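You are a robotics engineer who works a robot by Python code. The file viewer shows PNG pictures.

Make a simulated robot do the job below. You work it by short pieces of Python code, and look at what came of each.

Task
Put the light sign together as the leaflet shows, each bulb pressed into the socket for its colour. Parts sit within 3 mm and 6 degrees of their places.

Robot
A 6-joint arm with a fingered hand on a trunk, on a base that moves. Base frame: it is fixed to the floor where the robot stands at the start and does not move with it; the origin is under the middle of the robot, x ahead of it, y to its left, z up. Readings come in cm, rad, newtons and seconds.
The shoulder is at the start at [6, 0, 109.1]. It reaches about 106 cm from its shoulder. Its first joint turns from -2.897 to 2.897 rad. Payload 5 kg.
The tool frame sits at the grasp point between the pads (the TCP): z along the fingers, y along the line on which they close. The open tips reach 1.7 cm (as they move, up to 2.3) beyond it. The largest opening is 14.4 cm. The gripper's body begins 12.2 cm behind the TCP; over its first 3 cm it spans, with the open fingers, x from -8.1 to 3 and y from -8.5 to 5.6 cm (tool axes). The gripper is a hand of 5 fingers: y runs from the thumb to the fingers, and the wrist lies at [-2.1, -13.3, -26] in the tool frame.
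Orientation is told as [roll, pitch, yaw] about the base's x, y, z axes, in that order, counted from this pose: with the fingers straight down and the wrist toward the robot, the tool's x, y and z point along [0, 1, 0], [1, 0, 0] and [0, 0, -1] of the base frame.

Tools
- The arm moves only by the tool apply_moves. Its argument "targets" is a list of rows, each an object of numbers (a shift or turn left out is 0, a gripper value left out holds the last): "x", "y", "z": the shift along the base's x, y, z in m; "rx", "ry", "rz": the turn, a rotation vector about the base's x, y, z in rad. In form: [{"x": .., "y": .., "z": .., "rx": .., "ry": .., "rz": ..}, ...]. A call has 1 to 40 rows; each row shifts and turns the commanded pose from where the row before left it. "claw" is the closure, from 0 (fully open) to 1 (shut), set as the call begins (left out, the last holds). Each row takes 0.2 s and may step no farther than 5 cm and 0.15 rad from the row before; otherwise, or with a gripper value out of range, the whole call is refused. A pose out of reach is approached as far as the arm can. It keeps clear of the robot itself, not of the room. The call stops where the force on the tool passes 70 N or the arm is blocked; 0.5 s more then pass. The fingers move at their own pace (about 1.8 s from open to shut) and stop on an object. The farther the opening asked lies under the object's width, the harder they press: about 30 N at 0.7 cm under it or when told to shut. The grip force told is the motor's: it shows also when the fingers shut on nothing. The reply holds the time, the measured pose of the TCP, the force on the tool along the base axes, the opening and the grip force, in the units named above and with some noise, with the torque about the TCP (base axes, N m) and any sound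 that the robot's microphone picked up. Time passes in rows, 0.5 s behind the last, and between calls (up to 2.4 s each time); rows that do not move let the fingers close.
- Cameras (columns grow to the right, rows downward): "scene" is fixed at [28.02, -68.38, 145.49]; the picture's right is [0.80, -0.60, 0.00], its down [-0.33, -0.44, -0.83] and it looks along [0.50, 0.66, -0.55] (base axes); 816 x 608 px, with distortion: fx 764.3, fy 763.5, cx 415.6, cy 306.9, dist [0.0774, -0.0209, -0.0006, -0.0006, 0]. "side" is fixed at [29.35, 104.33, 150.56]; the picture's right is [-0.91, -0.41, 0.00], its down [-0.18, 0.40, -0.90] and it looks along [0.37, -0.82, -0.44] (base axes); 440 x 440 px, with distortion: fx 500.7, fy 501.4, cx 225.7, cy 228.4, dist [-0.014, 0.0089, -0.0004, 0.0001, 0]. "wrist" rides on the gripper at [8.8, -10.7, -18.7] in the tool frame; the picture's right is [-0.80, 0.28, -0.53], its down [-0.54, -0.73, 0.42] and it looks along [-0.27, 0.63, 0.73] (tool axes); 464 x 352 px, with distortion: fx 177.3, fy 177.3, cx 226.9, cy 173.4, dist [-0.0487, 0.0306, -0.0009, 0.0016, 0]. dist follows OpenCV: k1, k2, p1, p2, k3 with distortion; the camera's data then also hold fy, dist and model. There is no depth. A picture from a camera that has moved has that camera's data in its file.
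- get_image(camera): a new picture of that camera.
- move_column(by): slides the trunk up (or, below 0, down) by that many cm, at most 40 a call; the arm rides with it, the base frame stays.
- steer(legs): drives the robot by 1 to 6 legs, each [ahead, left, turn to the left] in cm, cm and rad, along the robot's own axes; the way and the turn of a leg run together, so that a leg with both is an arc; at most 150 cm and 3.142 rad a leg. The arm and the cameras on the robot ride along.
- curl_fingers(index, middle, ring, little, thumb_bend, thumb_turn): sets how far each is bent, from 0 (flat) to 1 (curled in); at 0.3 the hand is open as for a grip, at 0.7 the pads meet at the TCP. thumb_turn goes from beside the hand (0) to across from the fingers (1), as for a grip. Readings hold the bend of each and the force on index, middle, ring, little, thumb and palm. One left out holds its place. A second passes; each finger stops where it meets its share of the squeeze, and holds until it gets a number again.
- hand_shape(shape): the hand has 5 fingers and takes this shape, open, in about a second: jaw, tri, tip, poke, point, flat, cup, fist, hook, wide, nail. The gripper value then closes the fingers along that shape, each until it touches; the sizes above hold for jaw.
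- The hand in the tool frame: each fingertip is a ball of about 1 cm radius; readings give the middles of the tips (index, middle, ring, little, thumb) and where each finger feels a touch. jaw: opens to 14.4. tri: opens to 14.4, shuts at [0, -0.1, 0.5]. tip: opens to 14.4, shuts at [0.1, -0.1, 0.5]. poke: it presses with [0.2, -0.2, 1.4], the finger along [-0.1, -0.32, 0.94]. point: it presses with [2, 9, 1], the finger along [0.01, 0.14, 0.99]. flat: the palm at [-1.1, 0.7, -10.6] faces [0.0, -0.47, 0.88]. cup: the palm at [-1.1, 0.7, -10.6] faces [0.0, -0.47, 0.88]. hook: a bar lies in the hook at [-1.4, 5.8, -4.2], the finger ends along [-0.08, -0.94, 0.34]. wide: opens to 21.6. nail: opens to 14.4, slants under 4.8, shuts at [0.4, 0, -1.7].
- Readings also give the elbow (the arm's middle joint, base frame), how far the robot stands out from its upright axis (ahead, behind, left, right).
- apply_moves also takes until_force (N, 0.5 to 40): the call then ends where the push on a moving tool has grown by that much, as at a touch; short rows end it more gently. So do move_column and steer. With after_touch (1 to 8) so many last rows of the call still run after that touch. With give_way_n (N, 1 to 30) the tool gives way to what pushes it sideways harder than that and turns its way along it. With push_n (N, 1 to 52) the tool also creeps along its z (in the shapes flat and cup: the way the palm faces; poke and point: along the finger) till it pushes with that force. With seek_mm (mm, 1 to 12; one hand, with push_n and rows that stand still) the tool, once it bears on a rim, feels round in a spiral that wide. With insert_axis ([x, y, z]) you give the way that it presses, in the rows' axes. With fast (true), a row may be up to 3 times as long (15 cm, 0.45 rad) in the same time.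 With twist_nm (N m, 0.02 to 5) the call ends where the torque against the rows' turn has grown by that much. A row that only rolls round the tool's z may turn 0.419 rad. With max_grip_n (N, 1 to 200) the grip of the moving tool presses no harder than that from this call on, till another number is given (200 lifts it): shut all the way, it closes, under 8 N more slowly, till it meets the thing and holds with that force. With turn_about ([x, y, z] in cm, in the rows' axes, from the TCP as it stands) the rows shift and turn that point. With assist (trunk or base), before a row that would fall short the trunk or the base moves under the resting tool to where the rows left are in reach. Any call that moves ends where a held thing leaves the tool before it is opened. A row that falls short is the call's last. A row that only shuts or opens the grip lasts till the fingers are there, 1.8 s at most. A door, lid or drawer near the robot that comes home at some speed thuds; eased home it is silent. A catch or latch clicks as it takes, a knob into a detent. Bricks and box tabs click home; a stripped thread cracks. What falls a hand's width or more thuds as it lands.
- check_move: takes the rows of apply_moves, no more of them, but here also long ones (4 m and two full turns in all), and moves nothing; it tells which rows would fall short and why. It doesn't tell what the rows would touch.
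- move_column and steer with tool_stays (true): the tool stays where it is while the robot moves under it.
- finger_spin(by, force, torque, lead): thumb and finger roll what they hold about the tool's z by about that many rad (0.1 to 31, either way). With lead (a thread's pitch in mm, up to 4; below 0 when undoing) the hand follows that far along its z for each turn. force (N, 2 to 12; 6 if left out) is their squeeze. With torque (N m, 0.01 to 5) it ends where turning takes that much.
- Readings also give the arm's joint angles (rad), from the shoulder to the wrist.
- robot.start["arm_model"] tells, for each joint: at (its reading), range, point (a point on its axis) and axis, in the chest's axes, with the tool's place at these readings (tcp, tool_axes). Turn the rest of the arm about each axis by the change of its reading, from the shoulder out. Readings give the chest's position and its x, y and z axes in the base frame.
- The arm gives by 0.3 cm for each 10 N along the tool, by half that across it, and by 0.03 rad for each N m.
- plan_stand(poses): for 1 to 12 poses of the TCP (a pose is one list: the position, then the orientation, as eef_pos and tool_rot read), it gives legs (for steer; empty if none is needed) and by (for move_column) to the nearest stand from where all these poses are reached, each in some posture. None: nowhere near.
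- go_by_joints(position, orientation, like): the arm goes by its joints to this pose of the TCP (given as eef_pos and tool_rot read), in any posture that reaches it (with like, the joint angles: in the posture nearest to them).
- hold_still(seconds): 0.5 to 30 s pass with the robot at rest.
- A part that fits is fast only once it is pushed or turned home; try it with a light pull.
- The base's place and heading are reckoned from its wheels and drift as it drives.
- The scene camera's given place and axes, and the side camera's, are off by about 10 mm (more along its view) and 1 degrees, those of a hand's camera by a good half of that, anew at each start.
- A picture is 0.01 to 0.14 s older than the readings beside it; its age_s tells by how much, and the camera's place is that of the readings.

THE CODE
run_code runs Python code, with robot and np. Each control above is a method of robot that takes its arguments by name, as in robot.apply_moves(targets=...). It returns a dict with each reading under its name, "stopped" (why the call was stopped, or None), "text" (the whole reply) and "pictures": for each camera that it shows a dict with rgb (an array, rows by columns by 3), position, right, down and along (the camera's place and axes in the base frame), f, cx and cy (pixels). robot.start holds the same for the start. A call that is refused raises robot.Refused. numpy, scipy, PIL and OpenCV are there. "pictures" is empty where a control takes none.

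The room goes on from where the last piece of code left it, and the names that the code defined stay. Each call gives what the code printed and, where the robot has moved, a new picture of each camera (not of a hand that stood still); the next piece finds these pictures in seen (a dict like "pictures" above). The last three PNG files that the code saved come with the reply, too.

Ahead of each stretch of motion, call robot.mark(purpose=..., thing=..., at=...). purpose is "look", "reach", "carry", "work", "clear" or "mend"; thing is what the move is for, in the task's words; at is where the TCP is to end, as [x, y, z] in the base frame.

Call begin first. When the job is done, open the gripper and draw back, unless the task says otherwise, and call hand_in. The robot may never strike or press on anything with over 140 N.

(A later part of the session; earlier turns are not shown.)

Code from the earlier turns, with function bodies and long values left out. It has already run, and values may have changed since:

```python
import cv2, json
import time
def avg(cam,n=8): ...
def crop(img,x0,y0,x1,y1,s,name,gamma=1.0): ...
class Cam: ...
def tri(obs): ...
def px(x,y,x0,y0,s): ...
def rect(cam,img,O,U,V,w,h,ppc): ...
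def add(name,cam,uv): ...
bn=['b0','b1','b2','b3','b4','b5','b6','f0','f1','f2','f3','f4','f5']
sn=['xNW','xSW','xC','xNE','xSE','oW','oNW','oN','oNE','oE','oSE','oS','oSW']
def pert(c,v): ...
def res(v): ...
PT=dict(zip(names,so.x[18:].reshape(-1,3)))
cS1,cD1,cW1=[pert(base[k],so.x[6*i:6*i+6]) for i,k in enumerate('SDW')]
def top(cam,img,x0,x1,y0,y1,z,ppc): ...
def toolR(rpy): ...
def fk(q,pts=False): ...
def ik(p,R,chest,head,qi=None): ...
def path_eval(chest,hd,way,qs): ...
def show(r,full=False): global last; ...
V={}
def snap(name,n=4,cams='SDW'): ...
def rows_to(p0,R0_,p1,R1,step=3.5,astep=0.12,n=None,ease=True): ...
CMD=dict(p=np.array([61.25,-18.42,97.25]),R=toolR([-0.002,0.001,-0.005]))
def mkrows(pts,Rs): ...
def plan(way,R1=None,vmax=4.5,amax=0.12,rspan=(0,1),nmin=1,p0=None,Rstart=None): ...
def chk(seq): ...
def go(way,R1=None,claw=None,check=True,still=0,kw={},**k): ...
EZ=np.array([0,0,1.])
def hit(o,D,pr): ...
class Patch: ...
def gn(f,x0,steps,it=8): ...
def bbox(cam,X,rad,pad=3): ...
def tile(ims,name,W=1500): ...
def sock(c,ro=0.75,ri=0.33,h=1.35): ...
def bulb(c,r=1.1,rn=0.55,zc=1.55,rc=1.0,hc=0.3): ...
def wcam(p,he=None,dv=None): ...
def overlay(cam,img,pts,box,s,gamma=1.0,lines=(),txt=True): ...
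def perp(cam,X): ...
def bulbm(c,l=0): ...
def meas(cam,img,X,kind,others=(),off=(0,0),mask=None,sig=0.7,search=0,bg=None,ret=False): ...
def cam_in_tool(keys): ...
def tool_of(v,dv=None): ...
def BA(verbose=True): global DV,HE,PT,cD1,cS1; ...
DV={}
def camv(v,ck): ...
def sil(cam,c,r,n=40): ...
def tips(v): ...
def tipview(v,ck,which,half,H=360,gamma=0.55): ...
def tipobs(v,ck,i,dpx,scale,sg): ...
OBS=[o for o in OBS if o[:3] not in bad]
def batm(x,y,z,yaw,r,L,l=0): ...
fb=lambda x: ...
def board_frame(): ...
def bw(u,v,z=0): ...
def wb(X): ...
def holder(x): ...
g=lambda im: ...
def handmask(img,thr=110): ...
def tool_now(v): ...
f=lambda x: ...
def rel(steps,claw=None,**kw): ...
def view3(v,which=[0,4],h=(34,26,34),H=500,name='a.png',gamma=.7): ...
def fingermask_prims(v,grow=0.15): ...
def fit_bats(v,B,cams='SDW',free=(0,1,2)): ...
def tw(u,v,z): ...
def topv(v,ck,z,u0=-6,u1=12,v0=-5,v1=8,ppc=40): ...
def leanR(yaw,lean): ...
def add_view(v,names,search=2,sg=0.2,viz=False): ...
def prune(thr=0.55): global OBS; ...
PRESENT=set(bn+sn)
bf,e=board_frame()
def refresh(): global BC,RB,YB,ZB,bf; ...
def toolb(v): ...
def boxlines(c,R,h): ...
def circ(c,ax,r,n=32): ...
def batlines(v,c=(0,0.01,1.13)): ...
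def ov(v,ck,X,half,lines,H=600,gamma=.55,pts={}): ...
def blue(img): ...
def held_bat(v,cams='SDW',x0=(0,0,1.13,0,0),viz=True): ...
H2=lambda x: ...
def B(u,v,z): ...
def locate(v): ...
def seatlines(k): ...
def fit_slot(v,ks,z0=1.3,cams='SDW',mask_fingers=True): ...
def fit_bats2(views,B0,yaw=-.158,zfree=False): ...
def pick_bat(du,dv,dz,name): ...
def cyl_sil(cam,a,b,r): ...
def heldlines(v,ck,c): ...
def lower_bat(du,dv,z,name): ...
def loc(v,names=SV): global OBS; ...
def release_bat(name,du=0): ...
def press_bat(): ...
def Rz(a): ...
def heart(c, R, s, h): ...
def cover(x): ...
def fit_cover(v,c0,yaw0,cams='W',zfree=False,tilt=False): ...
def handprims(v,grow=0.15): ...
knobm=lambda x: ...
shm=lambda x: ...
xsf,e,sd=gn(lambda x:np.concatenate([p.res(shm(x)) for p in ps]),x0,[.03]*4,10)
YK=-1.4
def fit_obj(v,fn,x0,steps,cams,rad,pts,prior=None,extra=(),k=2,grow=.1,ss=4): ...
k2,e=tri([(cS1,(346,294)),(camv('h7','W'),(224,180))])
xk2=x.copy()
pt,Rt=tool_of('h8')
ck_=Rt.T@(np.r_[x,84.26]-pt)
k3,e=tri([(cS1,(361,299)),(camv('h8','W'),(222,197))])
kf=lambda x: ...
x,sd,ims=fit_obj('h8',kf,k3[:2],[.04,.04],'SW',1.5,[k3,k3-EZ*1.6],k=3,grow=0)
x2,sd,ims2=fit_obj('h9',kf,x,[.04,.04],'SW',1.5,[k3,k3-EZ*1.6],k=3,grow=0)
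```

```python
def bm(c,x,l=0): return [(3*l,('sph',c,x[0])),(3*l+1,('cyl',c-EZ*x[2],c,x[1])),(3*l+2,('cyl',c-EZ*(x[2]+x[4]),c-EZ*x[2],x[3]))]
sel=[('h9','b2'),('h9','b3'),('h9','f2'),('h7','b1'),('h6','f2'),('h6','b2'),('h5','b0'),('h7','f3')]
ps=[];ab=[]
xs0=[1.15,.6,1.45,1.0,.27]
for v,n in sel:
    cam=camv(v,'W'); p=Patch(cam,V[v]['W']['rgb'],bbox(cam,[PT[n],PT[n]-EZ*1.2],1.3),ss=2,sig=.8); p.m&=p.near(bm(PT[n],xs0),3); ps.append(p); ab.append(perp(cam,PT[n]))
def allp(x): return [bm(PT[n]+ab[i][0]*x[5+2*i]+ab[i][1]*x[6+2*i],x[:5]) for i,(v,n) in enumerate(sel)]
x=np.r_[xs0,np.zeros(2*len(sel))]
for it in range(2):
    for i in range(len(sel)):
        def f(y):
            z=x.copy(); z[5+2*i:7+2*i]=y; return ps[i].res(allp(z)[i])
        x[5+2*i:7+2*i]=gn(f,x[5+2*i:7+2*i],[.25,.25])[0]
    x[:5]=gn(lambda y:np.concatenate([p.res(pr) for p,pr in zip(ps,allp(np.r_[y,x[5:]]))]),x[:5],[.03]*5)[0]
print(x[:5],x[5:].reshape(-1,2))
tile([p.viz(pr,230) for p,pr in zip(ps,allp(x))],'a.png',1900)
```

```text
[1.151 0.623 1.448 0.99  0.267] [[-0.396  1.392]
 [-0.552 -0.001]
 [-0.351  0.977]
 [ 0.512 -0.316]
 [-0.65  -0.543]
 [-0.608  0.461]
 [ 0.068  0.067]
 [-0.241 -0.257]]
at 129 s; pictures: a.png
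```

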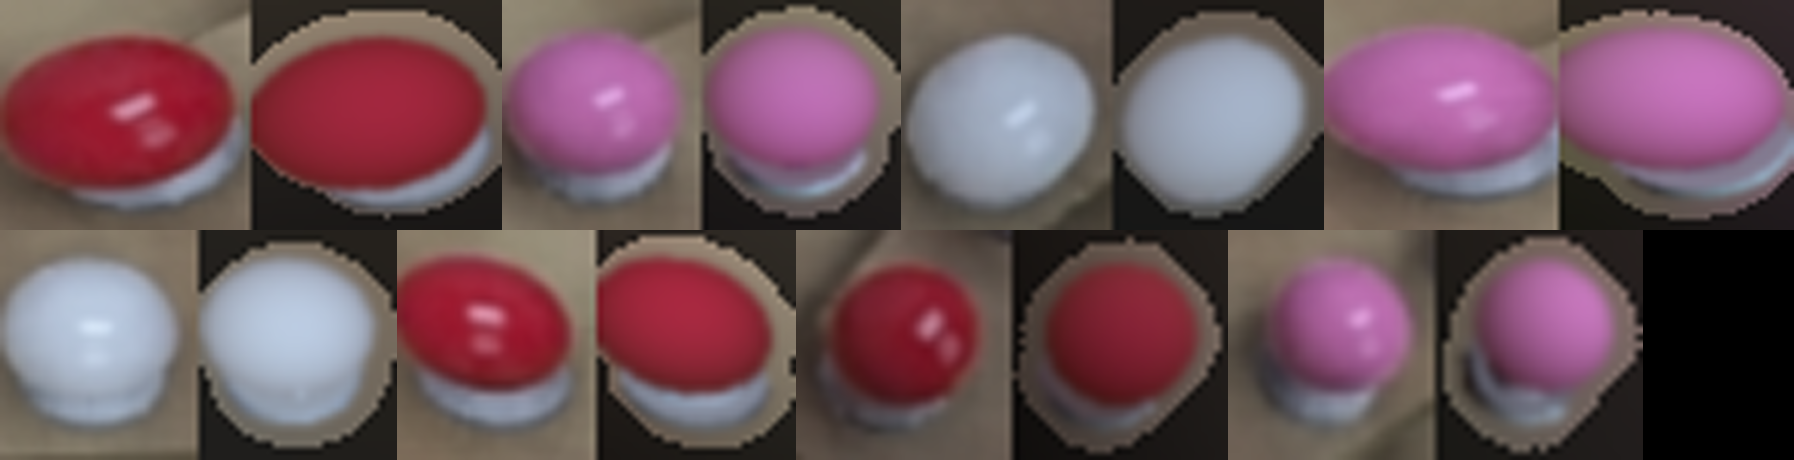

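```python
def visible(v,names,margin=1.6):
    cam=camv(v,'W'); hp=handprims(v,0.2); out=[]
    pt,Rt=tool_of(v,DV.get(v))
    for n in names:
        if n not in PRESENT: continue
        X=PT[n]; 
        if (X-cam.pos)@cam.R[2]<3: continue
        ring=np.vstack([sil(cam,X,margin,12),sil(cam,X-EZ*1.2,1.2,8)]); uv=cam.proj(ring)
        if uv.min()<3 or uv[:,0].max()>460 or uv[:,1].max()>348: continue
        if (uv[:,0]>283).any() and (uv[:,1]>118).any(): continue
        D=ring-cam.pos; D/=np.linalg.norm(D,axis=1,keepdims=True)
        if any(np.isfinite(hit(cam.pos,D,pr)[0]).any() for l,pr in hp): continue
        out.append(n)
    return out
t0=time.time()
for v in ('h9','h7','h6','h4','h5','t3','l2','h3'):
    OBS=[o for o in OBS if o[0]!=v]; nm=[n for n in visible(v,bn) if np.linalg.norm(PT[n]-camv(v,'W').pos)<36]; add_view(v,nm,search=1,sg=0.25)
BA(False); print(prune(0.7)); BA(); refresh(); print(time.time()-t0)
print(bf,PT['xC'],PT['f0'],PT['b6'])
x2,sd,ims2=fit_obj('h9',kf,x2,[.04,.04],'SW',1.5,[k3,k3-EZ*1.6],k=3,grow=0); pt,Rt=tool_of('h9',DV['h9']); print(x2,pt,Rt.T@(np.r_[x2,84.26]-pt))
```

```text
[('h9', 'W', 'b3'), ('h7', 'W', 'f3'), ('h7', 'W', 'f5'), ('h6', 'W', 'f3'), ('h5', 'W', 'b1'), ('h5', 'W', 'b2'), ('h5', 'W', 'f0'), ('h3', 'W', 'b1')]
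[[-0.944 -1.042  0.429  0.008 -0.006 -0.011]
 [ 0.366  0.223 -0.328 -0.011 -0.004 -0.004]
 [-0.44   0.27  -0.047 -0.003  0.     0.001]] 
sd HE [0.041 0.038 0.05  0.001 0.001 0.001] sd pt [0.034 0.031 0.058]
col [-0.11  -0.017  0.051 -0.001  0.001  0.001]
drive [ 0.037 -0.002  0.023  0.    -0.001 -0.   ]
h3 [-0.034  0.008  0.03  -0.001  0.001  0.002]
h4 [-0.012 -0.062 -0.026  0.001  0.     0.002]
h5 [ 0.094  0.018  0.073 -0.001 -0.     0.001]
h6 [-0.047 -0.055  0.042 -0.001  0.     0.   ]
h7 [-0.031  0.033 -0.005  0.     0.    -0.   ]
h9 [ 0.02  -0.083 -0.036 -0.001 -0.001 -0.   ]
hov1 [ 0.015  0.108 -0.008  0.001 -0.     0.   ]
hov2 [-0.037  0.016  0.043 -0.    -0.    -0.001]
l2 [ 0.03  -0.049  0.005 -0.001 -0.     0.002]
mid1 [-0.031  0.064 -0.124  0.002  0.002 -0.001]
p1 [-0.005  0.063 -0.01   0.002  0.001  0.001]
p2 [ 0.06   0.021  0.033  0.001  0.    -0.   ]
p3 [ 0.01  -0.023  0.098  0.     0.    -0.001]
p4 [-0.06  -0.013 -0.106 -0.     0.     0.   ]
p5 [ 0.066  0.021  0.058  0.    -0.001 -0.   ]
p6 [-0.049 -0.026  0.047  0.001  0.    -0.002]
p7 [-0.013  0.057  0.01   0.001  0.    -0.001]
p8 [-0.036 -0.056  0.03  -0.001  0.    -0.001]
p9 [-0.052  0.082 -0.041  0.001  0.002  0.   ]
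pr1 [ 0.11  -0.088  0.042 -0.    -0.001 -0.002]
pr2 [ 0.099 -0.013 -0.052 -0.002  0.     0.001]
pr3 [-0.074 -0.099 -0.03  -0.001 -0.    -0.001]
pr4 [ 0.099  0.059 -0.035  0.001 -0.001 -0.   ]
pr5 [-0.022  0.208  0.041 -0.    -0.     0.001]
r1 [ 0.025 -0.081 -0.059 -0.     0.    -0.002]
r2 [-0.007  0.015 -0.056  0.001 -0.     0.001]
r3 [-0.011 -0.004 -0.056  0.    -0.     0.   ]
start [ 0.119 -0.183  0.015  0.001 -0.001 -0.001]
t3 [ 0.014 -0.01  -0.024 -0.    -0.     0.002]
{'S': 0.11, 'D': 0.13, 'startW': 0.18, 'driveW': 0.22, 'colW': 0.09, 'mid1W': 0.15, 'hov1W': 0.04, 'hov2W': 0.07, 'p1W': 0.03, 'p2W': 0.04, 'p3W': 0.03, 'r1W': 0.03, 'pr1W': 0.03, 'pr2W': 0.04, 'p4W': 0.03, 'pr3W': 0.03, 'r2W': 0.03, 'pr4W': 0.03, 'p5W': 0.02, 'p6W': 0.04, 'r3W': 0.03, 'pr5W': 0.03, 'p7W': 0.05, 'p8W': 0.02, 'p9W': 0.03, 'h9W': 0.14, 'h7W': 0.18, 'h6W': 0.19, 'h4W': 0.24, 'h5W': 0.12, 't3W': 0.15, 'l2W': 0.12, 'h3W': 0.11, 'tips': [('hov1', 'D', array([ 0.2, -1.3])), ('mid1', 'W', array([ 1.2, -1.1])), ('col', 'S', array([0.6, 0.5])), ('col', 'S', array([0.2, 0.4])), ('col', 'S', array([0.2, 0.1])), ('col', 'S', array([0.8, 0.3])), ('col', 'D', array([-0.3,  0.2])), ('mid1', 'D', array([-0.5, -0.6])), ('col', 'W', array([ 0.5, -0.1])), ('h3', 'W', array([-0.2,  0.7])), ('h3', 'D', array([0.1, 0.1])), ('hov2', 'W', array([0.3, 0.6])), ('hov2', 'S', array([0.3, 0.4])), ('hov2', 'S', array([0.3, 0.2])), ('hov2', 'D', array([ 0.4, -0.7])), ('h3', 'D', array([1.3, 0.1]))]}
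162.3691725730896
[ 77.966 -21.093  -0.172   4.101   5.599  17.016] [ 77.964 -21.091  85.362] [90.356 32.99  85.701] [91.249  7.712 85.724]
[80.219 12.935] [79.031 15.147 86.349] [0.795 2.373 2.098]
at 129 s; pictures: none, as the robot has not moved
```

```python
d=Rt@np.array([0.795-0.07,2.373-0.05,0]); d[2]=0; print(d)
robot.mark(purpose='reach',thing='knob',at=[80.2,12.9,84.47])
rel([d*.3,d*.45,d*.25+[0,0,-0.1],[0,0,-0.2]])
snap('h10',4)
x3,sd,ims2=fit_obj('h10',kf,x2,[.04,.04],'W',1.5,[k3,k3-EZ*1.6],k=3,grow=0); pt,Rt=tool_of('h10'); c_=Rt.T@(np.r_[x3,84.26]-pt); print(x3,pt,c_)
if np.linalg.norm(c_[:2]-[0.07,0.05])<0.45:
    d=Rt@np.array([c_[0]-0.07,c_[1]-0.05,0])*0.7; d[2]=0; dz=CMD['p'][2]-84.47
    rel([d*.6+[0,0,-dz*.25],d*.4+[0,0,-dz*.3],[0,0,-dz*.2],[0,0,-dz*.15],[0,0,-dz*.1]],until_force=3)
    if last['eef_pos'][2]<84.65:
        rel([[0,0,0]]*2,claw=1.0,max_grip_n=7)
        robot.mark(purpose='carry',thing='knob',at=list(bw(-11.77,-8.99,2.0)))
        if last['grip_width']>1.2: rel([[0,0,0.4],[0,0,0.9],[0,0,1.2]])
snap('l4',6)
tile(ims2+[tipview('l4','W',[0,4],30,440),tipview('l4','S',[0,4],26,440),tipview('l4','D',[0,4],20,440)],'a.png',1900)
```

```text
[ 1.105 -2.168  0.   ]
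t:129.9 | eef_pos:[80.01, 13.01, 86.15] | tool_rot:[0.002, -0.004, -1.402] | wrist_force:[-0.3, -0.5, 0.9] | wrist_torque:[-0.01, 0.0, -0.01] | grip_width:2.6 | finger_force:0.0 | stop: None
   idx [0.12, 2.35, 0.66] th [0.03, -2.55, 0.36] ff [0.0, 0.0, 0.1, 0.0, 0.0, 0.0] joints allow a turn about the tool's z of: [2.269, -1.222]
[80.21  13.059] [80.081 13.051 86.12 ] [0.124 0.009 1.861]
t:131.3 | eef_pos:[80.21, 12.97, 84.55] | tool_rot:[0.002, -0.004, -1.402] | wrist_force:[0.4, -0.2, 0.8] | wrist_torque:[0.01, 0.01, -0.02] | grip_width:2.6 | finger_force:0.0 | stop: None
   idx [0.12, 2.35, 0.66] th [0.03, -2.55, 0.36] ff [0.0, 0.0, 0.0, 0.1, 0.1, 0.0] joints allow a turn about the tool's z of: [2.269, -1.222]
t:132.6 | eef_pos:[80.22, 12.97, 84.57] | tool_rot:[0.002, -0.004, -1.402] | wrist_force:[-0.9, 0.1, -0.3] | wrist_torque:[-0.02, 0.06, 0.0] | grip_width:2.02 | finger_force:7.2 | stop: None
   idx [0.13, 1.89, 0.54] th [0.02, -2.11, 0.49] ff [6.2, 0.0, 0.1, 0.0, 6.2, 0.1] mean force: [0.06, 0.14, -0.1] touch: [[-0.08, 1.22, 0.52], -, -, -, [-0.12, -1.3, 0.36]] joints allow a turn about the tool's z of: [2.269, -1.222]
t:133.8 | eef_pos:[80.03, 12.93, 87.03] | tool_rot:[0.002, -0.004, -1.402] | wrist_force:[0.5, 0.8, 0.5] | wrist_torque:[-0.04, -0.01, 0.01] | grip_width:2.02 | finger_force:7.2 | stop: None
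   idx [0.13, 1.89, 0.54] th [0.02, -2.11, 0.49] ff [6.1, 0.1, 0.0, 0.0, 6.2, 0.1] touch: [[-0.04, 1.32, 0.54], -, -, -, [-0.06, -1.17, 0.31]] joints allow a turn about the tool's z of: [2.269, -1.222]
at 134 s; pictures: scene, wrist, side, a.png
```

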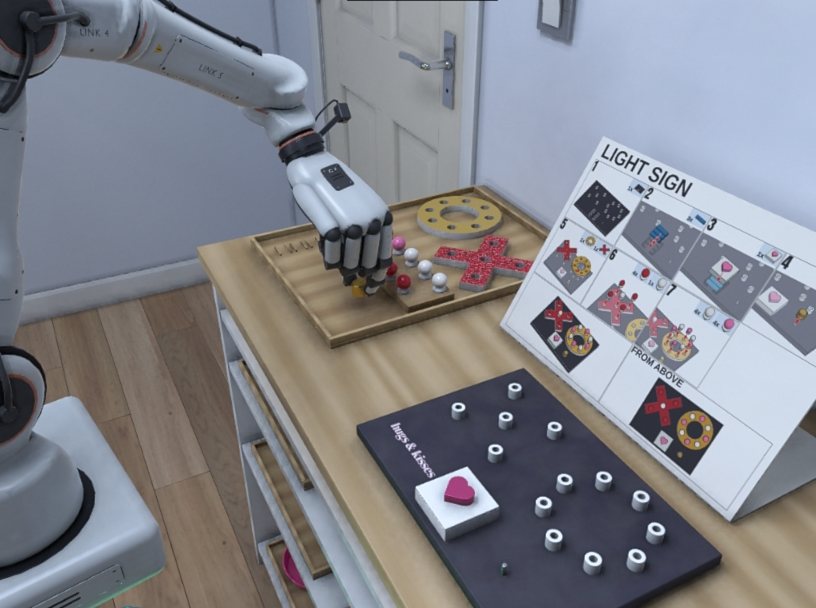

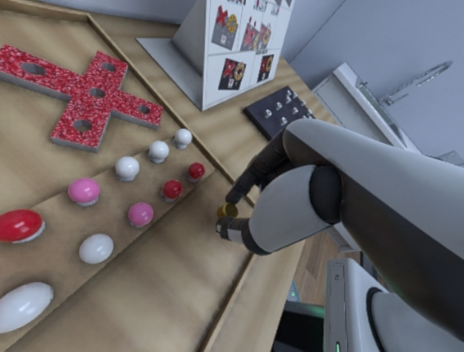

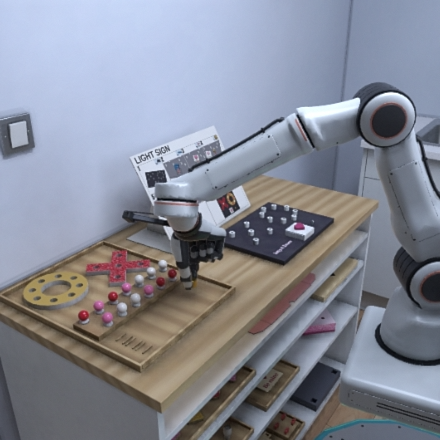

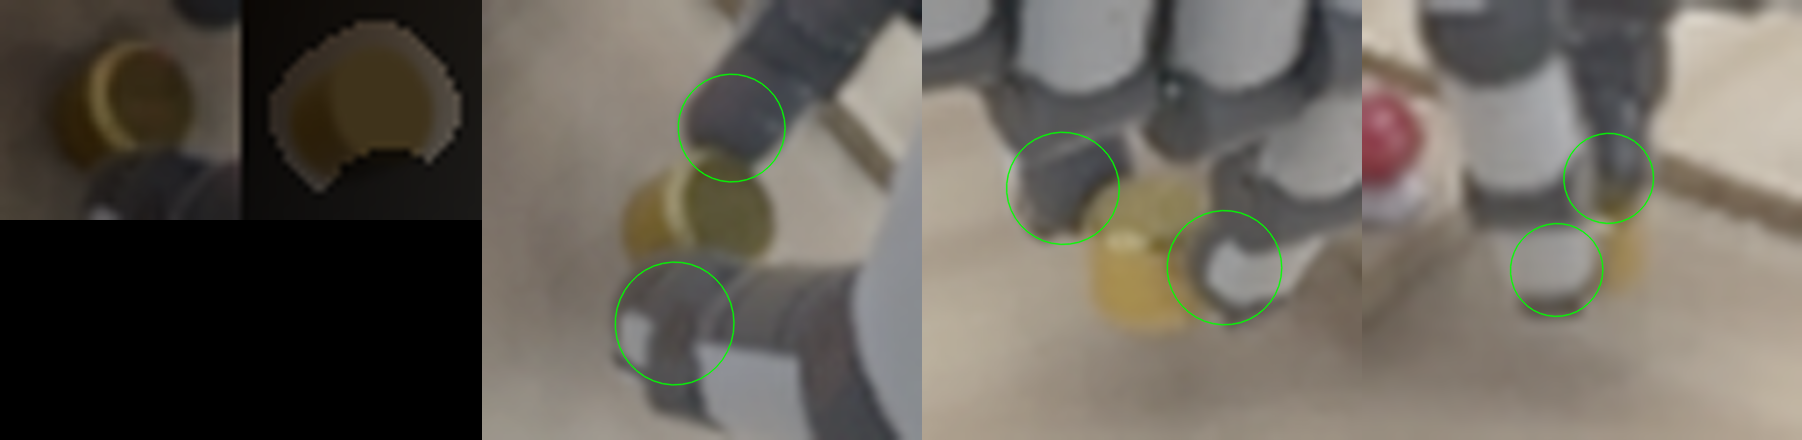

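```python
SH=bw(-11.77,-8.99,0); Rk=toolR([0,0,YK]); tgt=SH-Rk@np.array([-0.2,0,0])+[0,0,3.8]
go([CMD['p']+[-1.0,-3,2.3],[73,-9,90.6],list(bw(-10.6,-4.5,6.0)),list(tgt+B(0.1,0.7,0.9)),tgt],Rk,vmax=3.8)
snap('p10',8); nm=visible('p10',sn,1.2); print(nm); print(loc('p10',nm))
def yel(a): return np.clip((((a[...,0]+a[...,1])/2-a[...,2])/(a.sum(2)/3+10)+0.05)/0.5,0,1)
def held_knob(v,cams='SDW',x0=(-0.2,0,0.3,0,0),r=1.2):
    pt,Rt=tool_of(v,DV.get(v))
    def f(x):
        c=pt+Rt@np.array(x[:3]); ax=Rt@np.array([x[3],x[4],1]); ax/=np.linalg.norm(ax); return [(0,('cyl',c+ax*1.64,c,r))]
    ps=[]
    for ck in cams:
        cam=camv(v,ck); c=pt+Rt@np.array(x0[:3]); p=Patch(cam,V[v][ck]['rgb'],bbox(cam,[c,c-EZ*1.6],1.5),ss=4,sig=.8)
        p.m&=p.near(f(x0),3)
        hp=handprims(v,0.0); T=np.min([hit(cam.pos,p.D,pr)[0] for l,pr in hp],0); dist=np.linalg.norm(c-EZ*.8-cam.pos)
        occ=cv2.resize((T<dist-0.3).reshape(p.h*p.ss,-1).astype(np.float32),(p.w,p.h),interpolation=cv2.INTER_AREA)>0.1
        p.m&=~occ; p.bl=yel(p.I); ps.append(p)
    rs=lambda x:np.concatenate([((p.down(p.cast(f(x))[0]>=0)-p.bl)[p.m])*6 for p in ps]+[(np.array(x)-x0)/[.3,.08,.1,.06,.03]*1.5])
    x,e,sd=gn(rs,x0,[.04,.04,.04,.02,.02])
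    ims=[cv2.resize(np.hstack([(255*(p.I/255)**.6).astype(np.uint8),(np.stack([p.down(p.cast(f(x))[0]>=0),p.bl,p.m*.4],-1)*220).astype(np.uint8)]),None,fx=280/p.h,fy=280/p.h) for p in ps]
    pr=f(x)[0][1]
    return x,wb(pr[1]),ims
for cams in ('W','SW','SDW'):
    x,b_,ims=held_knob('p10',cams); print(cams,x,b_)
tile(ims,'a.png',1900)
```

```text
t:138.2 | eef_pos:[63.64, -36.29, 87.94] | tool_rot:[0.002, -0.002, -1.402] | wrist_force:[0.2, -0.1, -0.1] | wrist_torque:[0.02, -0.03, 0.01] | grip_width:2.02 | finger_force:7.2 | stop: None
   idx [0.13, 1.89, 0.54] th [0.02, -2.11, 0.49] ff [6.0, 0.0, 0.0, 0.0, 6.0, 0.0] touch: [[-0.03, 1.25, 0.53], -, -, -, [-0.04, -1.29, 0.38]] joints allow a turn about the tool's z of: [3.316, -0.349]
['xSE', 'oW', 'oNW', 'oN', 'oNE', 'oE', 'oSE', 'oS', 'oSW']
(np.float64(0.042), (array([-11.595,  -8.797,   3.97 ]), array([ 0.003, -0.002, -1.232])))
W [-0.063  0.113  0.56  -0.249  0.097] [-11.93   -9.203   1.825]
SW [-0.063  0.113  0.56  -0.249  0.097] [-11.93   -9.203   1.825]
SDW [-0.002  0.065  0.386 -0.223  0.018] [-11.896  -9.006   1.983]
at 138 s; pictures: scene, wrist, side, a.png
```

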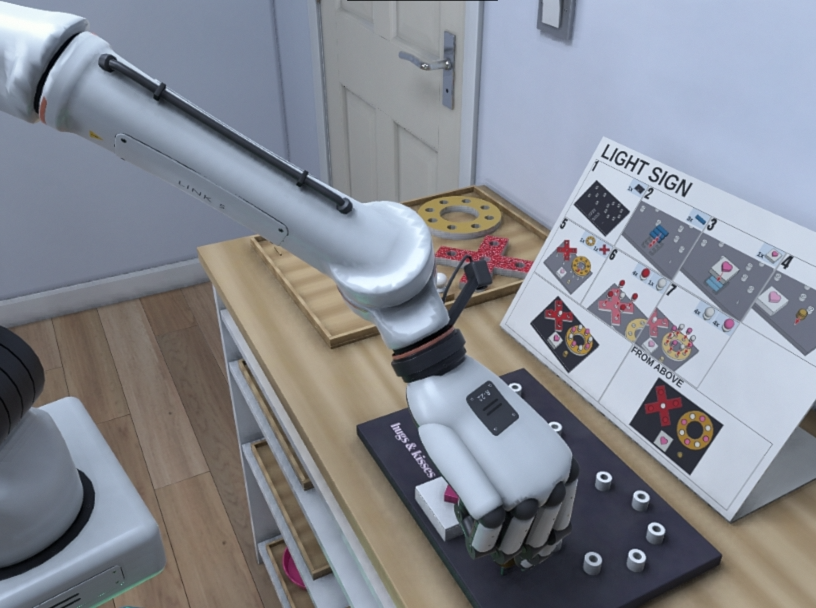

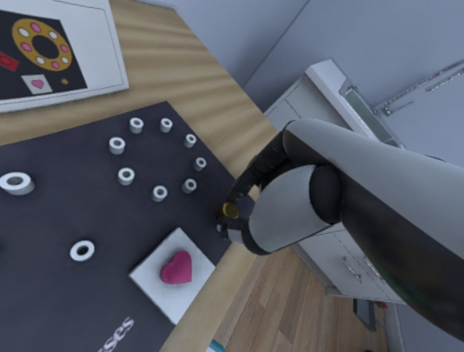

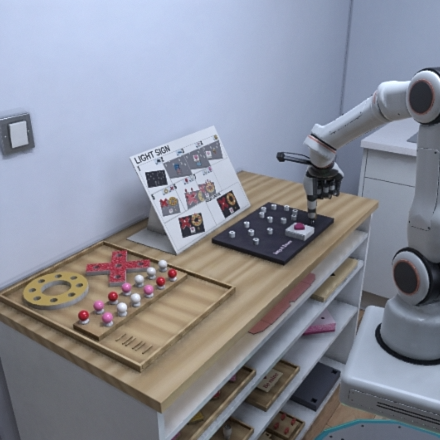

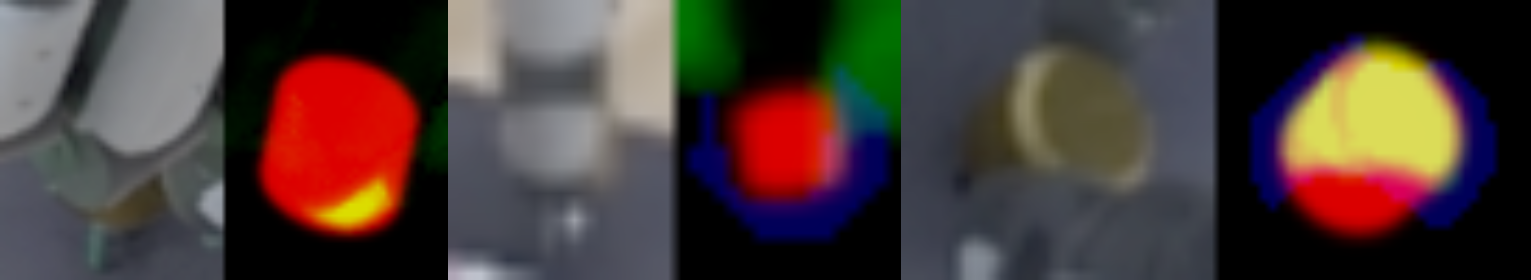

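```python
def knoblines(v,c,tilt=0,r=1.2):
    pt,Rt=tool_of(v,DV.get(v)); c=pt+Rt@np.array(c); ax=Rt@np.array([tilt,0,1.]); ax/=np.linalg.norm(ax)
    return [circ(c,ax,r-.1),circ(c+ax*1.64,ax,r)]
shl=[circ(bw(-11.77,-8.99,z),EZ,.25) for z in (0,1.1)]
c=(-0.2,0,0.3)
pt,Rt=tool_of('p10',DV['p10']); print(wb(pt+Rt@np.array([-0.2,0,1.94])))
X=pt+Rt@[0,0,1.5]
tile([ov('p10','S',X,22,knoblines('p10',c)+shl,H=460,gamma=.45),ov('p10','W',X,18,knoblines('p10',c)+shl,H=460,gamma=.45),ov('p10','D',X,10,knoblines('p10',c)+shl,H=460,gamma=.5),
      ov('l4','W',tool_of('l4')[0]-EZ*1.5,18,knoblines('l4',c),H=460,gamma=.45),ov('l4','S',tool_of('l4')[0]-EZ*1.2,18,knoblines('l4',c),H=460,gamma=.45),ov('h10','W',np.r_[x3,83.2],18,[circ(np.r_[x3,84.26],EZ,1.1),circ(np.r_[x3,82.62],EZ,1.2)],H=460,gamma=.45)],'a.png',1400)
```

```text
[-11.777  -8.865   2.029]
at 138 s; pictures: a.png
```

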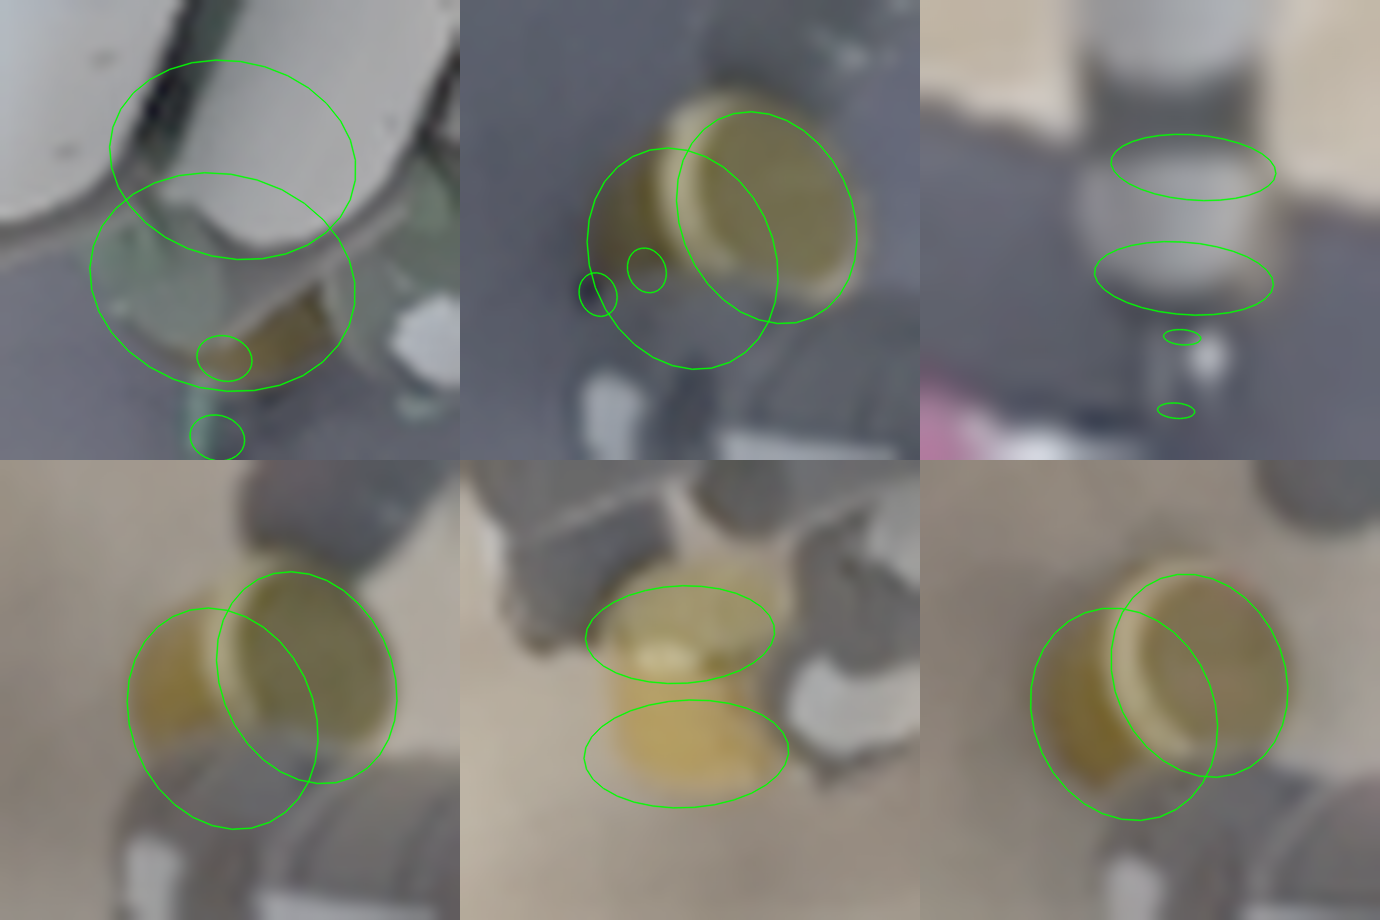

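```python
ps=[]
for v,ck in (('start','S'),('p3','W'),('p1','W'),('r1','W'),('h9','S')):
    cam=camv(v,ck); p=Patch(cam,V[v][ck]['rgb'],bbox(cam,[bw(-11.77,-8.9,0),bw(-11.77,-8.9,1.2)],.6),ss=5); p.m&=p.near(shm(xsf),2); ps.append(p)
xsf,e,sd=gn(lambda x:np.concatenate([p.res(shm(x)) for p in ps]),xsf,[.03]*4,10); print(xsf)
kb=wb(pt+Rt@np.array([-0.2,0.06,1.94])); d=np.r_[xsf[:2]-kb[:2],0]; print(kb,d)
robot.mark(purpose='carry',thing='knob',at=list(CMD['p']+B(*d)+[0,0,-2]))
rel([B(*d)*.7+[0,0,-.25],B(*d)*.3+[0,0,-.25]]+[[0,0,-0.15]]*10,until_force=3)
snap('p11',6); print(loc('p11',nm))
pt,Rt=tool_of('p11',DV['p11']); print(wb(pt+Rt@np.array([-0.2,0.06,1.94]))); X=pt+Rt@[0,0,1.5]
tile([ov('p11','S',X,22,knoblines('p11',c)+shl,H=460,gamma=.45),ov('p11','W',X,18,knoblines('p11',c)+shl,H=460,gamma=.45)],'a.png',1400)
```

```text
[-11.777  -8.995   1.101   0.234]
[-11.757  -8.922   2.03 ] [-0.021 -0.073  0.   ]
t:140.7 | eef_pos:[63.58, -36.3, 86.57] | tool_rot:[0.002, -0.002, -1.402] | wrist_force:[-1.2, 0.8, -1.0] | wrist_torque:[-0.02, -0.01, 0.01] | grip_width:2.02 | finger_force:7.0 | stop: stopped in row 10: the force on the tool changed by as much as was asked; the commanded pose now lies on the row's line, as far along as the tool got
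   idx [0.13, 1.89, 0.54] th [0.02, -2.11, 0.49] ff [6.2, 0.1, 0.0, 0.0, 6.3, 0.0] touch: [[0.05, 1.21, 0.43], -, -, -, [-0.11, -1.13, 0.44]] joints allow a turn about the tool's z of: [3.316, -0.175] stopped in row 10: the force on the tool changed by as much as was asked; the commanded pose now lies on the row's line, as far along as the tool got
(np.float64(0.03), (array([-11.6  ,  -8.897,   2.605]), array([ 0.003, -0.001, -1.231])))
[-11.763  -9.021   0.665]
at 141 s; pictures: scene, wrist, side, a.png
```

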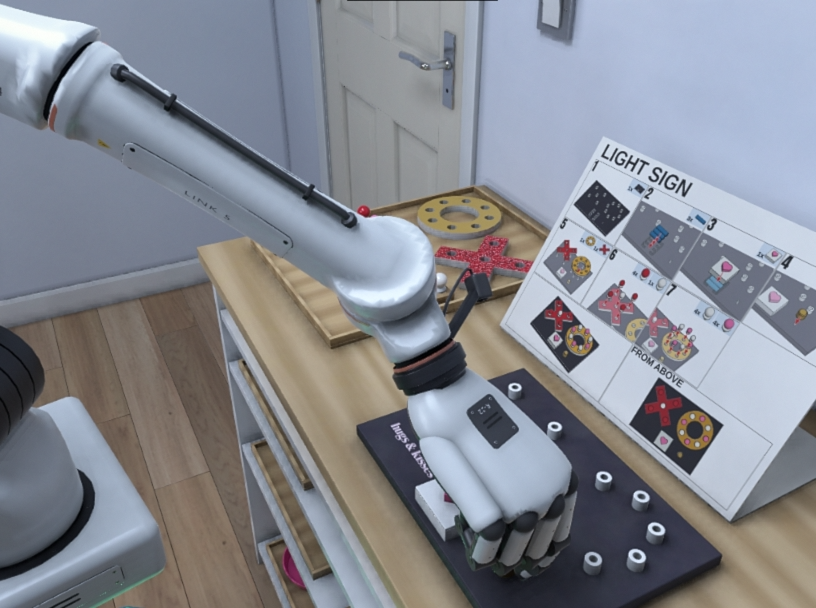

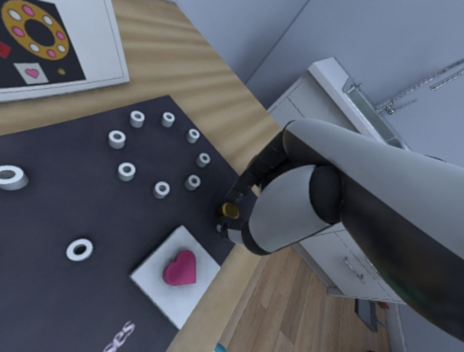

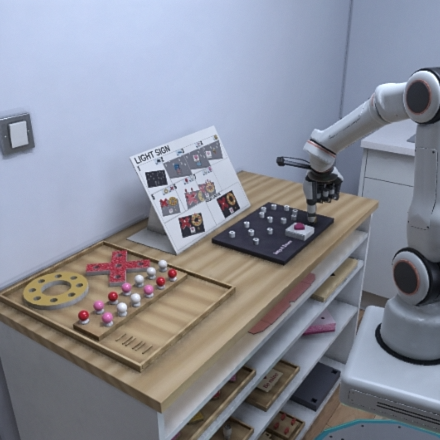

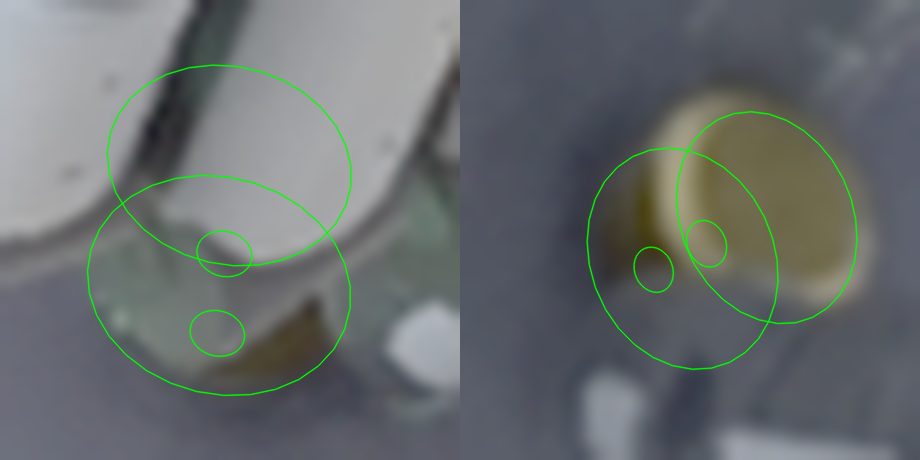

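```python
robot.mark(purpose='work',thing='knob (press home)',at=list(CMD['p']+[0,0,-0.7]))
rel([[0,0,0]]+[[0,0,-0.15]]*7+[[0,0,0]]*2,claw=1.0,max_grip_n=14,until_force=12)
snap('p12',6); print(loc('p12',nm))
pt,Rt=tool_of('p12',DV['p12']); print(wb(pt+Rt@np.array([-0.2,0.06,1.94]))); X=pt+Rt@[0,0,1.5]
kseat=[circ(bw(-11.777,-8.995,0),EZ,1.2),circ(bw(-11.777,-8.995,1.64),EZ,1.1)]
tile([ov('p12','S',X,22,kseat,H=460,gamma=.45),ov('p12','W',X,18,kseat,H=460,gamma=.45)],'a.png',1400)
```

```text
t:142.8 | eef_pos:[63.63, -36.34, 85.77] | tool_rot:[0.004, -0.006, -1.402] | wrist_force:[-0.7, -0.1, 7.2] | wrist_torque:[0.0, 0.02, 0.01] | grip_width:2.05 | finger_force:14.5 | stop: None
   idx [0.22, 1.82, 0.49] th [0.07, -2.0, 0.4] ff [13.5, 0.1, 0.1, 0.1, 12.4, 0.0] mean force: [-0.32, -0.42, 8.49] touch: [[0.02, 1.08, 0.37], -, -, -, [-0.09, -1.23, 0.24]] joints allow a turn about the tool's z of: [3.316, -0.175]
(np.float64(0.027), (array([-11.563,  -8.872,   1.933]), array([ 0.004, -0.004, -1.231])))
[-11.723  -9.001  -0.007]
at 143 s; pictures: scene, wrist, side, a.png
```

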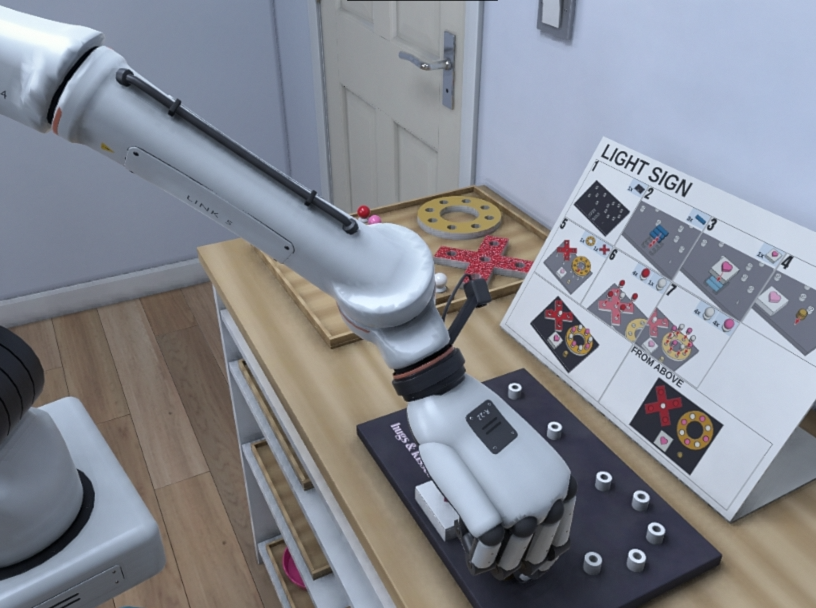

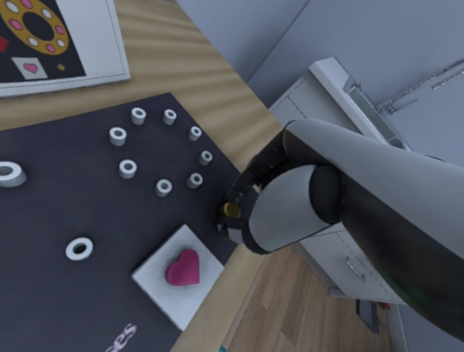

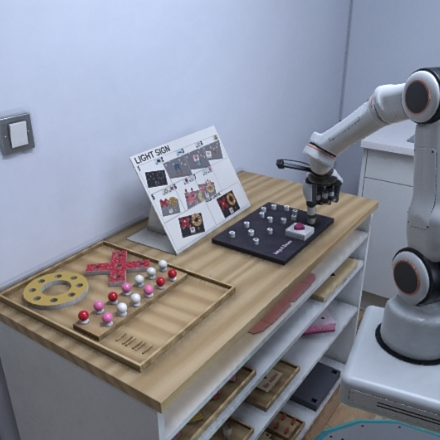

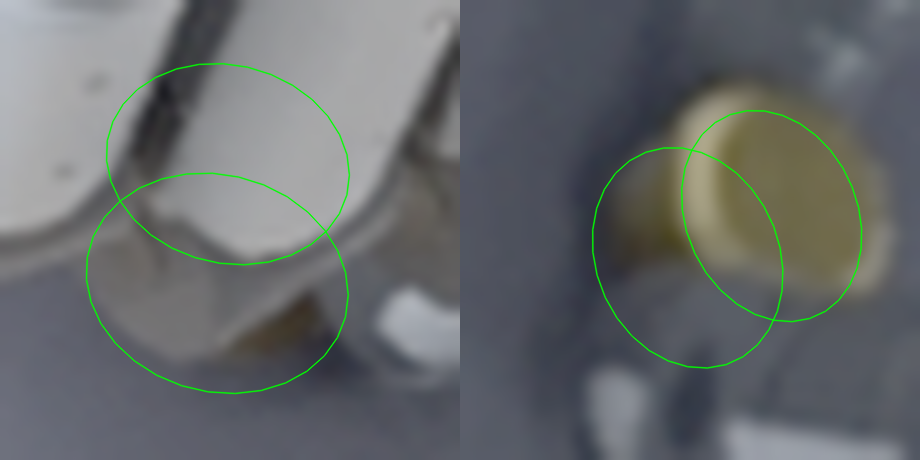

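```python
rel([[0,0,0]]+[[0,0,-0.12]]*4+[[0,0,0]]*2,claw=1.0,max_grip_n=22,until_force=10)
snap('p13',6); print(loc('p13',nm))
pt,Rt=tool_of('p13',DV['p13']); X=pt+Rt@[0,0,1.5]
tile([ov('p13','S',X,22,kseat,H=460,gamma=.45),ov('p13','W',X,18,kseat,H=460,gamma=.45)],'a.png',1400)
```

```text
t:144.4 | eef_pos:[63.5, -36.32, 85.56] | tool_rot:[0.006, -0.005, -1.405] | wrist_force:[-3.5, -0.3, 12.4] | wrist_torque:[0.08, 0.03, -0.02] | grip_width:2.04 | finger_force:21.8 | stop: None
   idx [0.22, 1.82, 0.49] th [0.02, -1.88, 0.39] ff [19.8, 0.1, 0.1, 0.0, 23.2, 0.0] mean force: [-3.39, 0.03, 12.81] touch: [[0.18, 1.04, 0.49], -, -, -, [0.07, -1.25, 0.38]] joints allow a turn about the tool's z of: [3.316, -0.175]
(np.float64(0.033), (array([-11.583,  -8.87 ,   1.687]), array([ 0.004, -0.005, -1.233])))
at 144 s; pictures: scene, wrist, side, a.png
```

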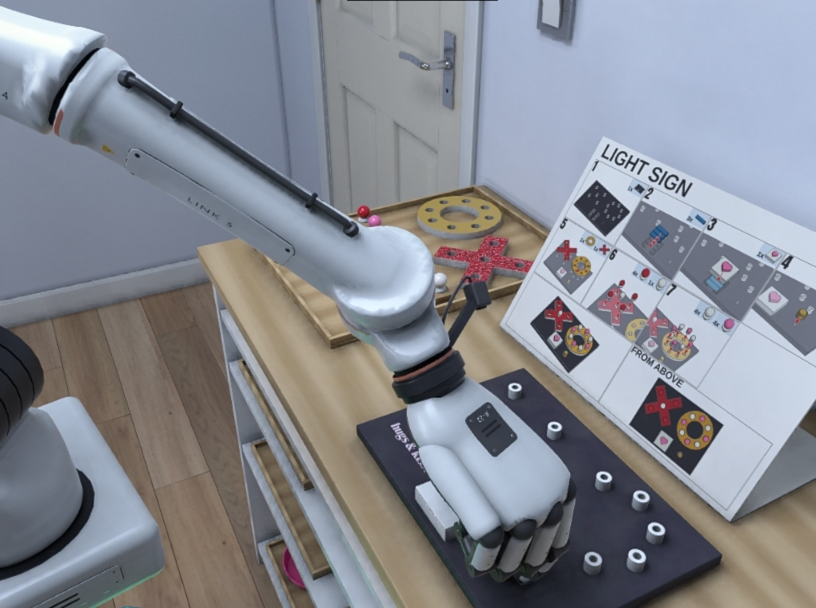

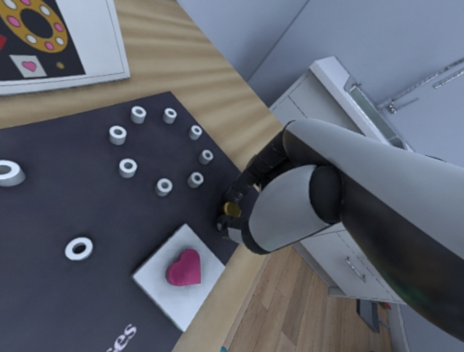

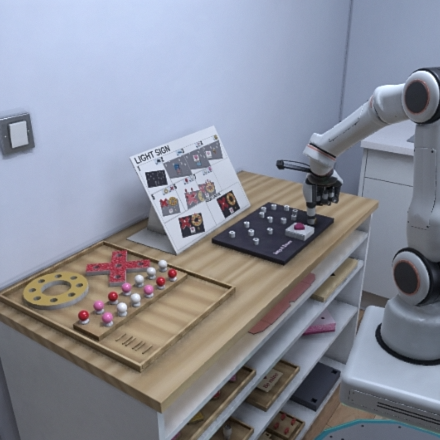

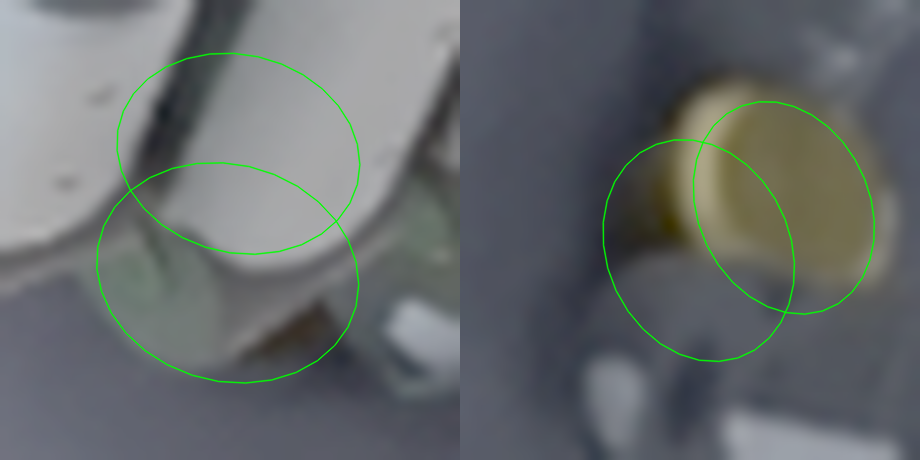

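```python
robot.mark(purpose='work',thing='knob (press home)',at=list(bw(-11.4,-9.8,3.3)))
rel([[0,0,0.15],[0,0,0.3],[0,0,0.8],[0,0,1.0],[0,0,0.55]],claw=1-3.0/14.4)
snap('r4',6); print(loc('r4',nm))
kf3=lambda x:knobm([*bw(x[0],x[1],x[2]),1.19,1.64])
x,sd,ims=fit_obj('r4',kf3,[-11.777,-8.995,1.8],[.03,.03,.04],'DW',1.5,[bw(-11.77,-9,0),bw(-11.77,-9,2)],prior=[.03,.03,9],k=3,grow=0); print(x,sd)
X=bw(-11.77,-9,1)
tile([ov('r4','S',X,22,kseat,H=460,gamma=.45),ov('r4','W',X,18,kseat,H=460,gamma=.45),ov('r4','D',X,10,kseat,H=460,gamma=.45)],'a.png',1400)
```

```text
t:145.9 | eef_pos:[63.6, -36.37, 87.74] | tool_rot:[0.005, -0.003, -1.401] | wrist_force:[0.9, -0.3, -0.3] | wrist_torque:[-0.02, 0.02, -0.02] | grip_width:3.11 | finger_force:0.0 | stop: None
   idx [0.12, 2.5, 0.59] th [-0.01, -2.61, 0.39] ff [0.0, 0.0, 0.0, 0.0, 0.0, 0.0] joints allow a turn about the tool's z of: [3.316, -0.349]
(np.float64(0.033), (array([-11.543,  -8.893,   3.9  ]), array([ 0.003, -0.001, -1.232])))
[-11.736  -8.992   1.688] [0.027 0.034 0.054]
at 146 s; pictures: scene, wrist, side, a.png
```

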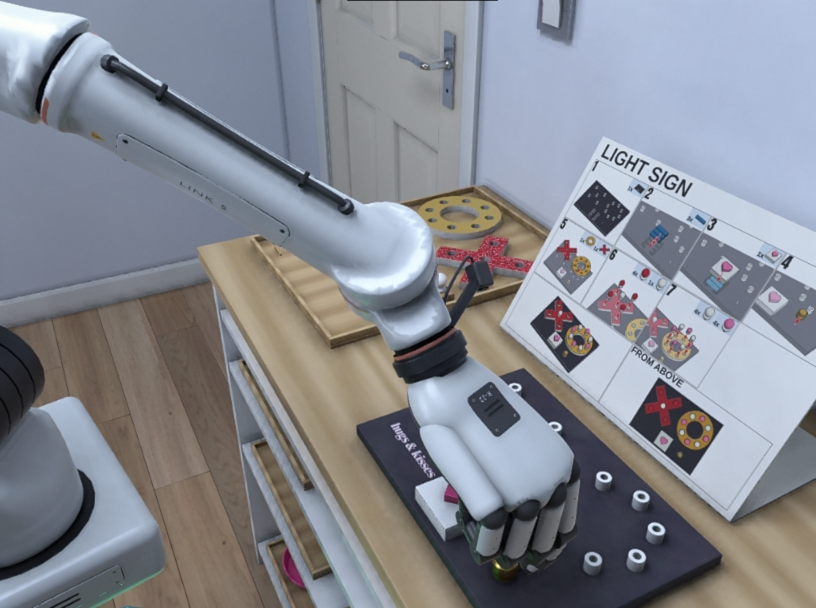

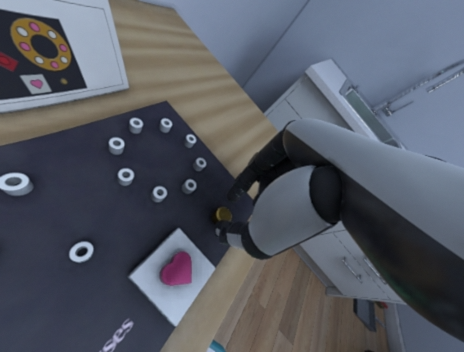

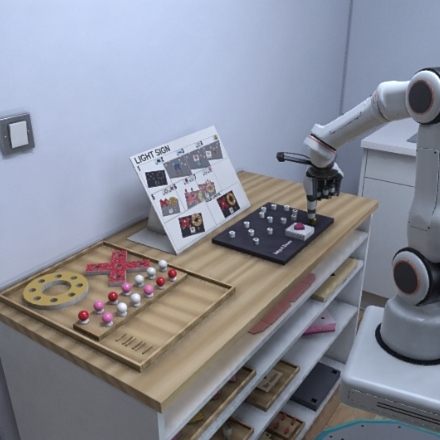

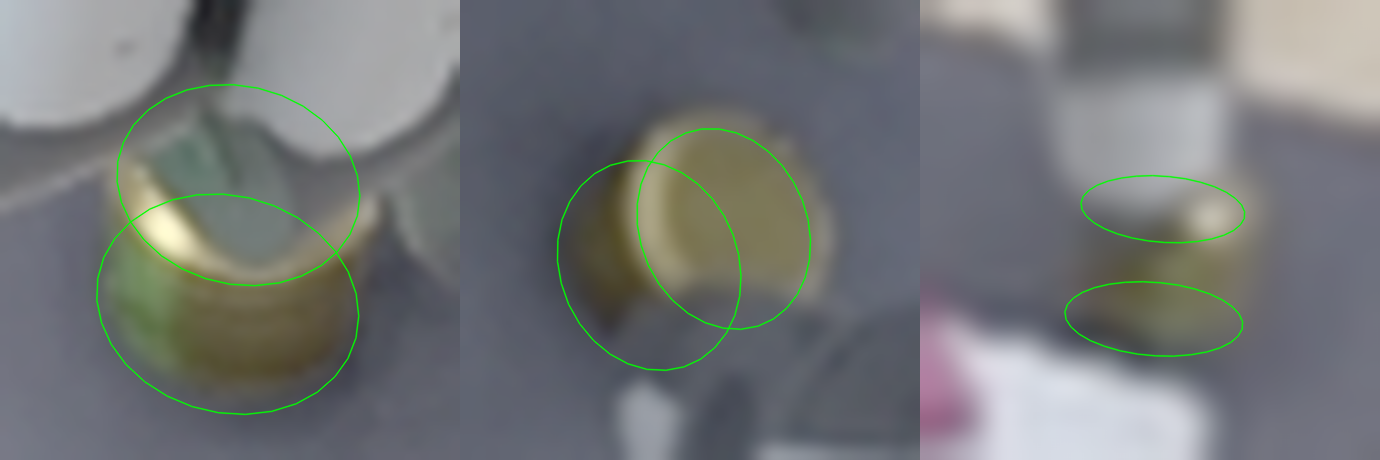

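```python
pt,Rt=tool_of('r4',DV['r4']); want=bw(-11.77,-8.99,0)-Rt@np.array([0,-0.8,0]); d=want-pt; d[2]=0; print(d)
rel([d*.35+[0,0,.2],d*.45+[0,0,.1],d*.2,[0,0,0]],claw=1.0,max_grip_n=10)
rel([[0,0,-0.2]]*8+[[0,0,-0.12]]*2+[[0,0,0]]*2,until_force=22)
snap('pr6',6); print(loc('pr6',nm))
tile([ov('pr6','S',X,22,kseat,H=460,gamma=.45),ov('pr6','W',X,18,kseat,H=460,gamma=.45),ov('pr6','D',X,10,kseat,H=460,gamma=.45)],'a.png',1400)
```

```text
[-0.107 -0.846  0.   ]
t:147.2 | eef_pos:[63.36, -37.3, 88.22] | tool_rot:[0.005, -0.003, -1.401] | wrist_force:[-0.2, 0.2, -0.8] | wrist_torque:[0.0, -0.02, -0.01] | grip_width:0.23 | finger_force:0.0 | stop: None
   idx [0.2, 0.93, 0.6] th [-0.01, -1.5, 0.44] ff [0.1, 0.0, 0.1, 0.0, 0.0, 0.1] joints allow a turn about the tool's z of: [3.316, -0.349]
t:149.9 | eef_pos:[63.56, -37.05, 87.35] | tool_rot:[0.012, 0.0, -1.399] | wrist_force:[0.7, 0.4, 2.5] | wrist_torque:[0.09, 0.0, -0.04] | grip_width:0.0 | finger_force:9.7 | stop: stopped in row 11: the force on the tool changed by as much as was asked; the commanded pose now lies on the row's line, as far along as the tool got
   idx [0.17, 0.64, 0.6] th [0.01, -0.93, 0.32] ff [0.1, 0.0, 0.0, 0.1, 0.0, 0.0] joints allow a turn about the tool's z of: [3.316, -0.175] heard: snap stopped in row 11: the force on the tool changed by as much as was asked; the commanded pose now lies on the row's line, as far along as the tool got
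(np.float64(0.03), (array([-11.432,  -9.692,   3.481]), array([ 0.009,  0.003, -1.229])))
at 150 s; pictures: scene, wrist, side, a.png
```

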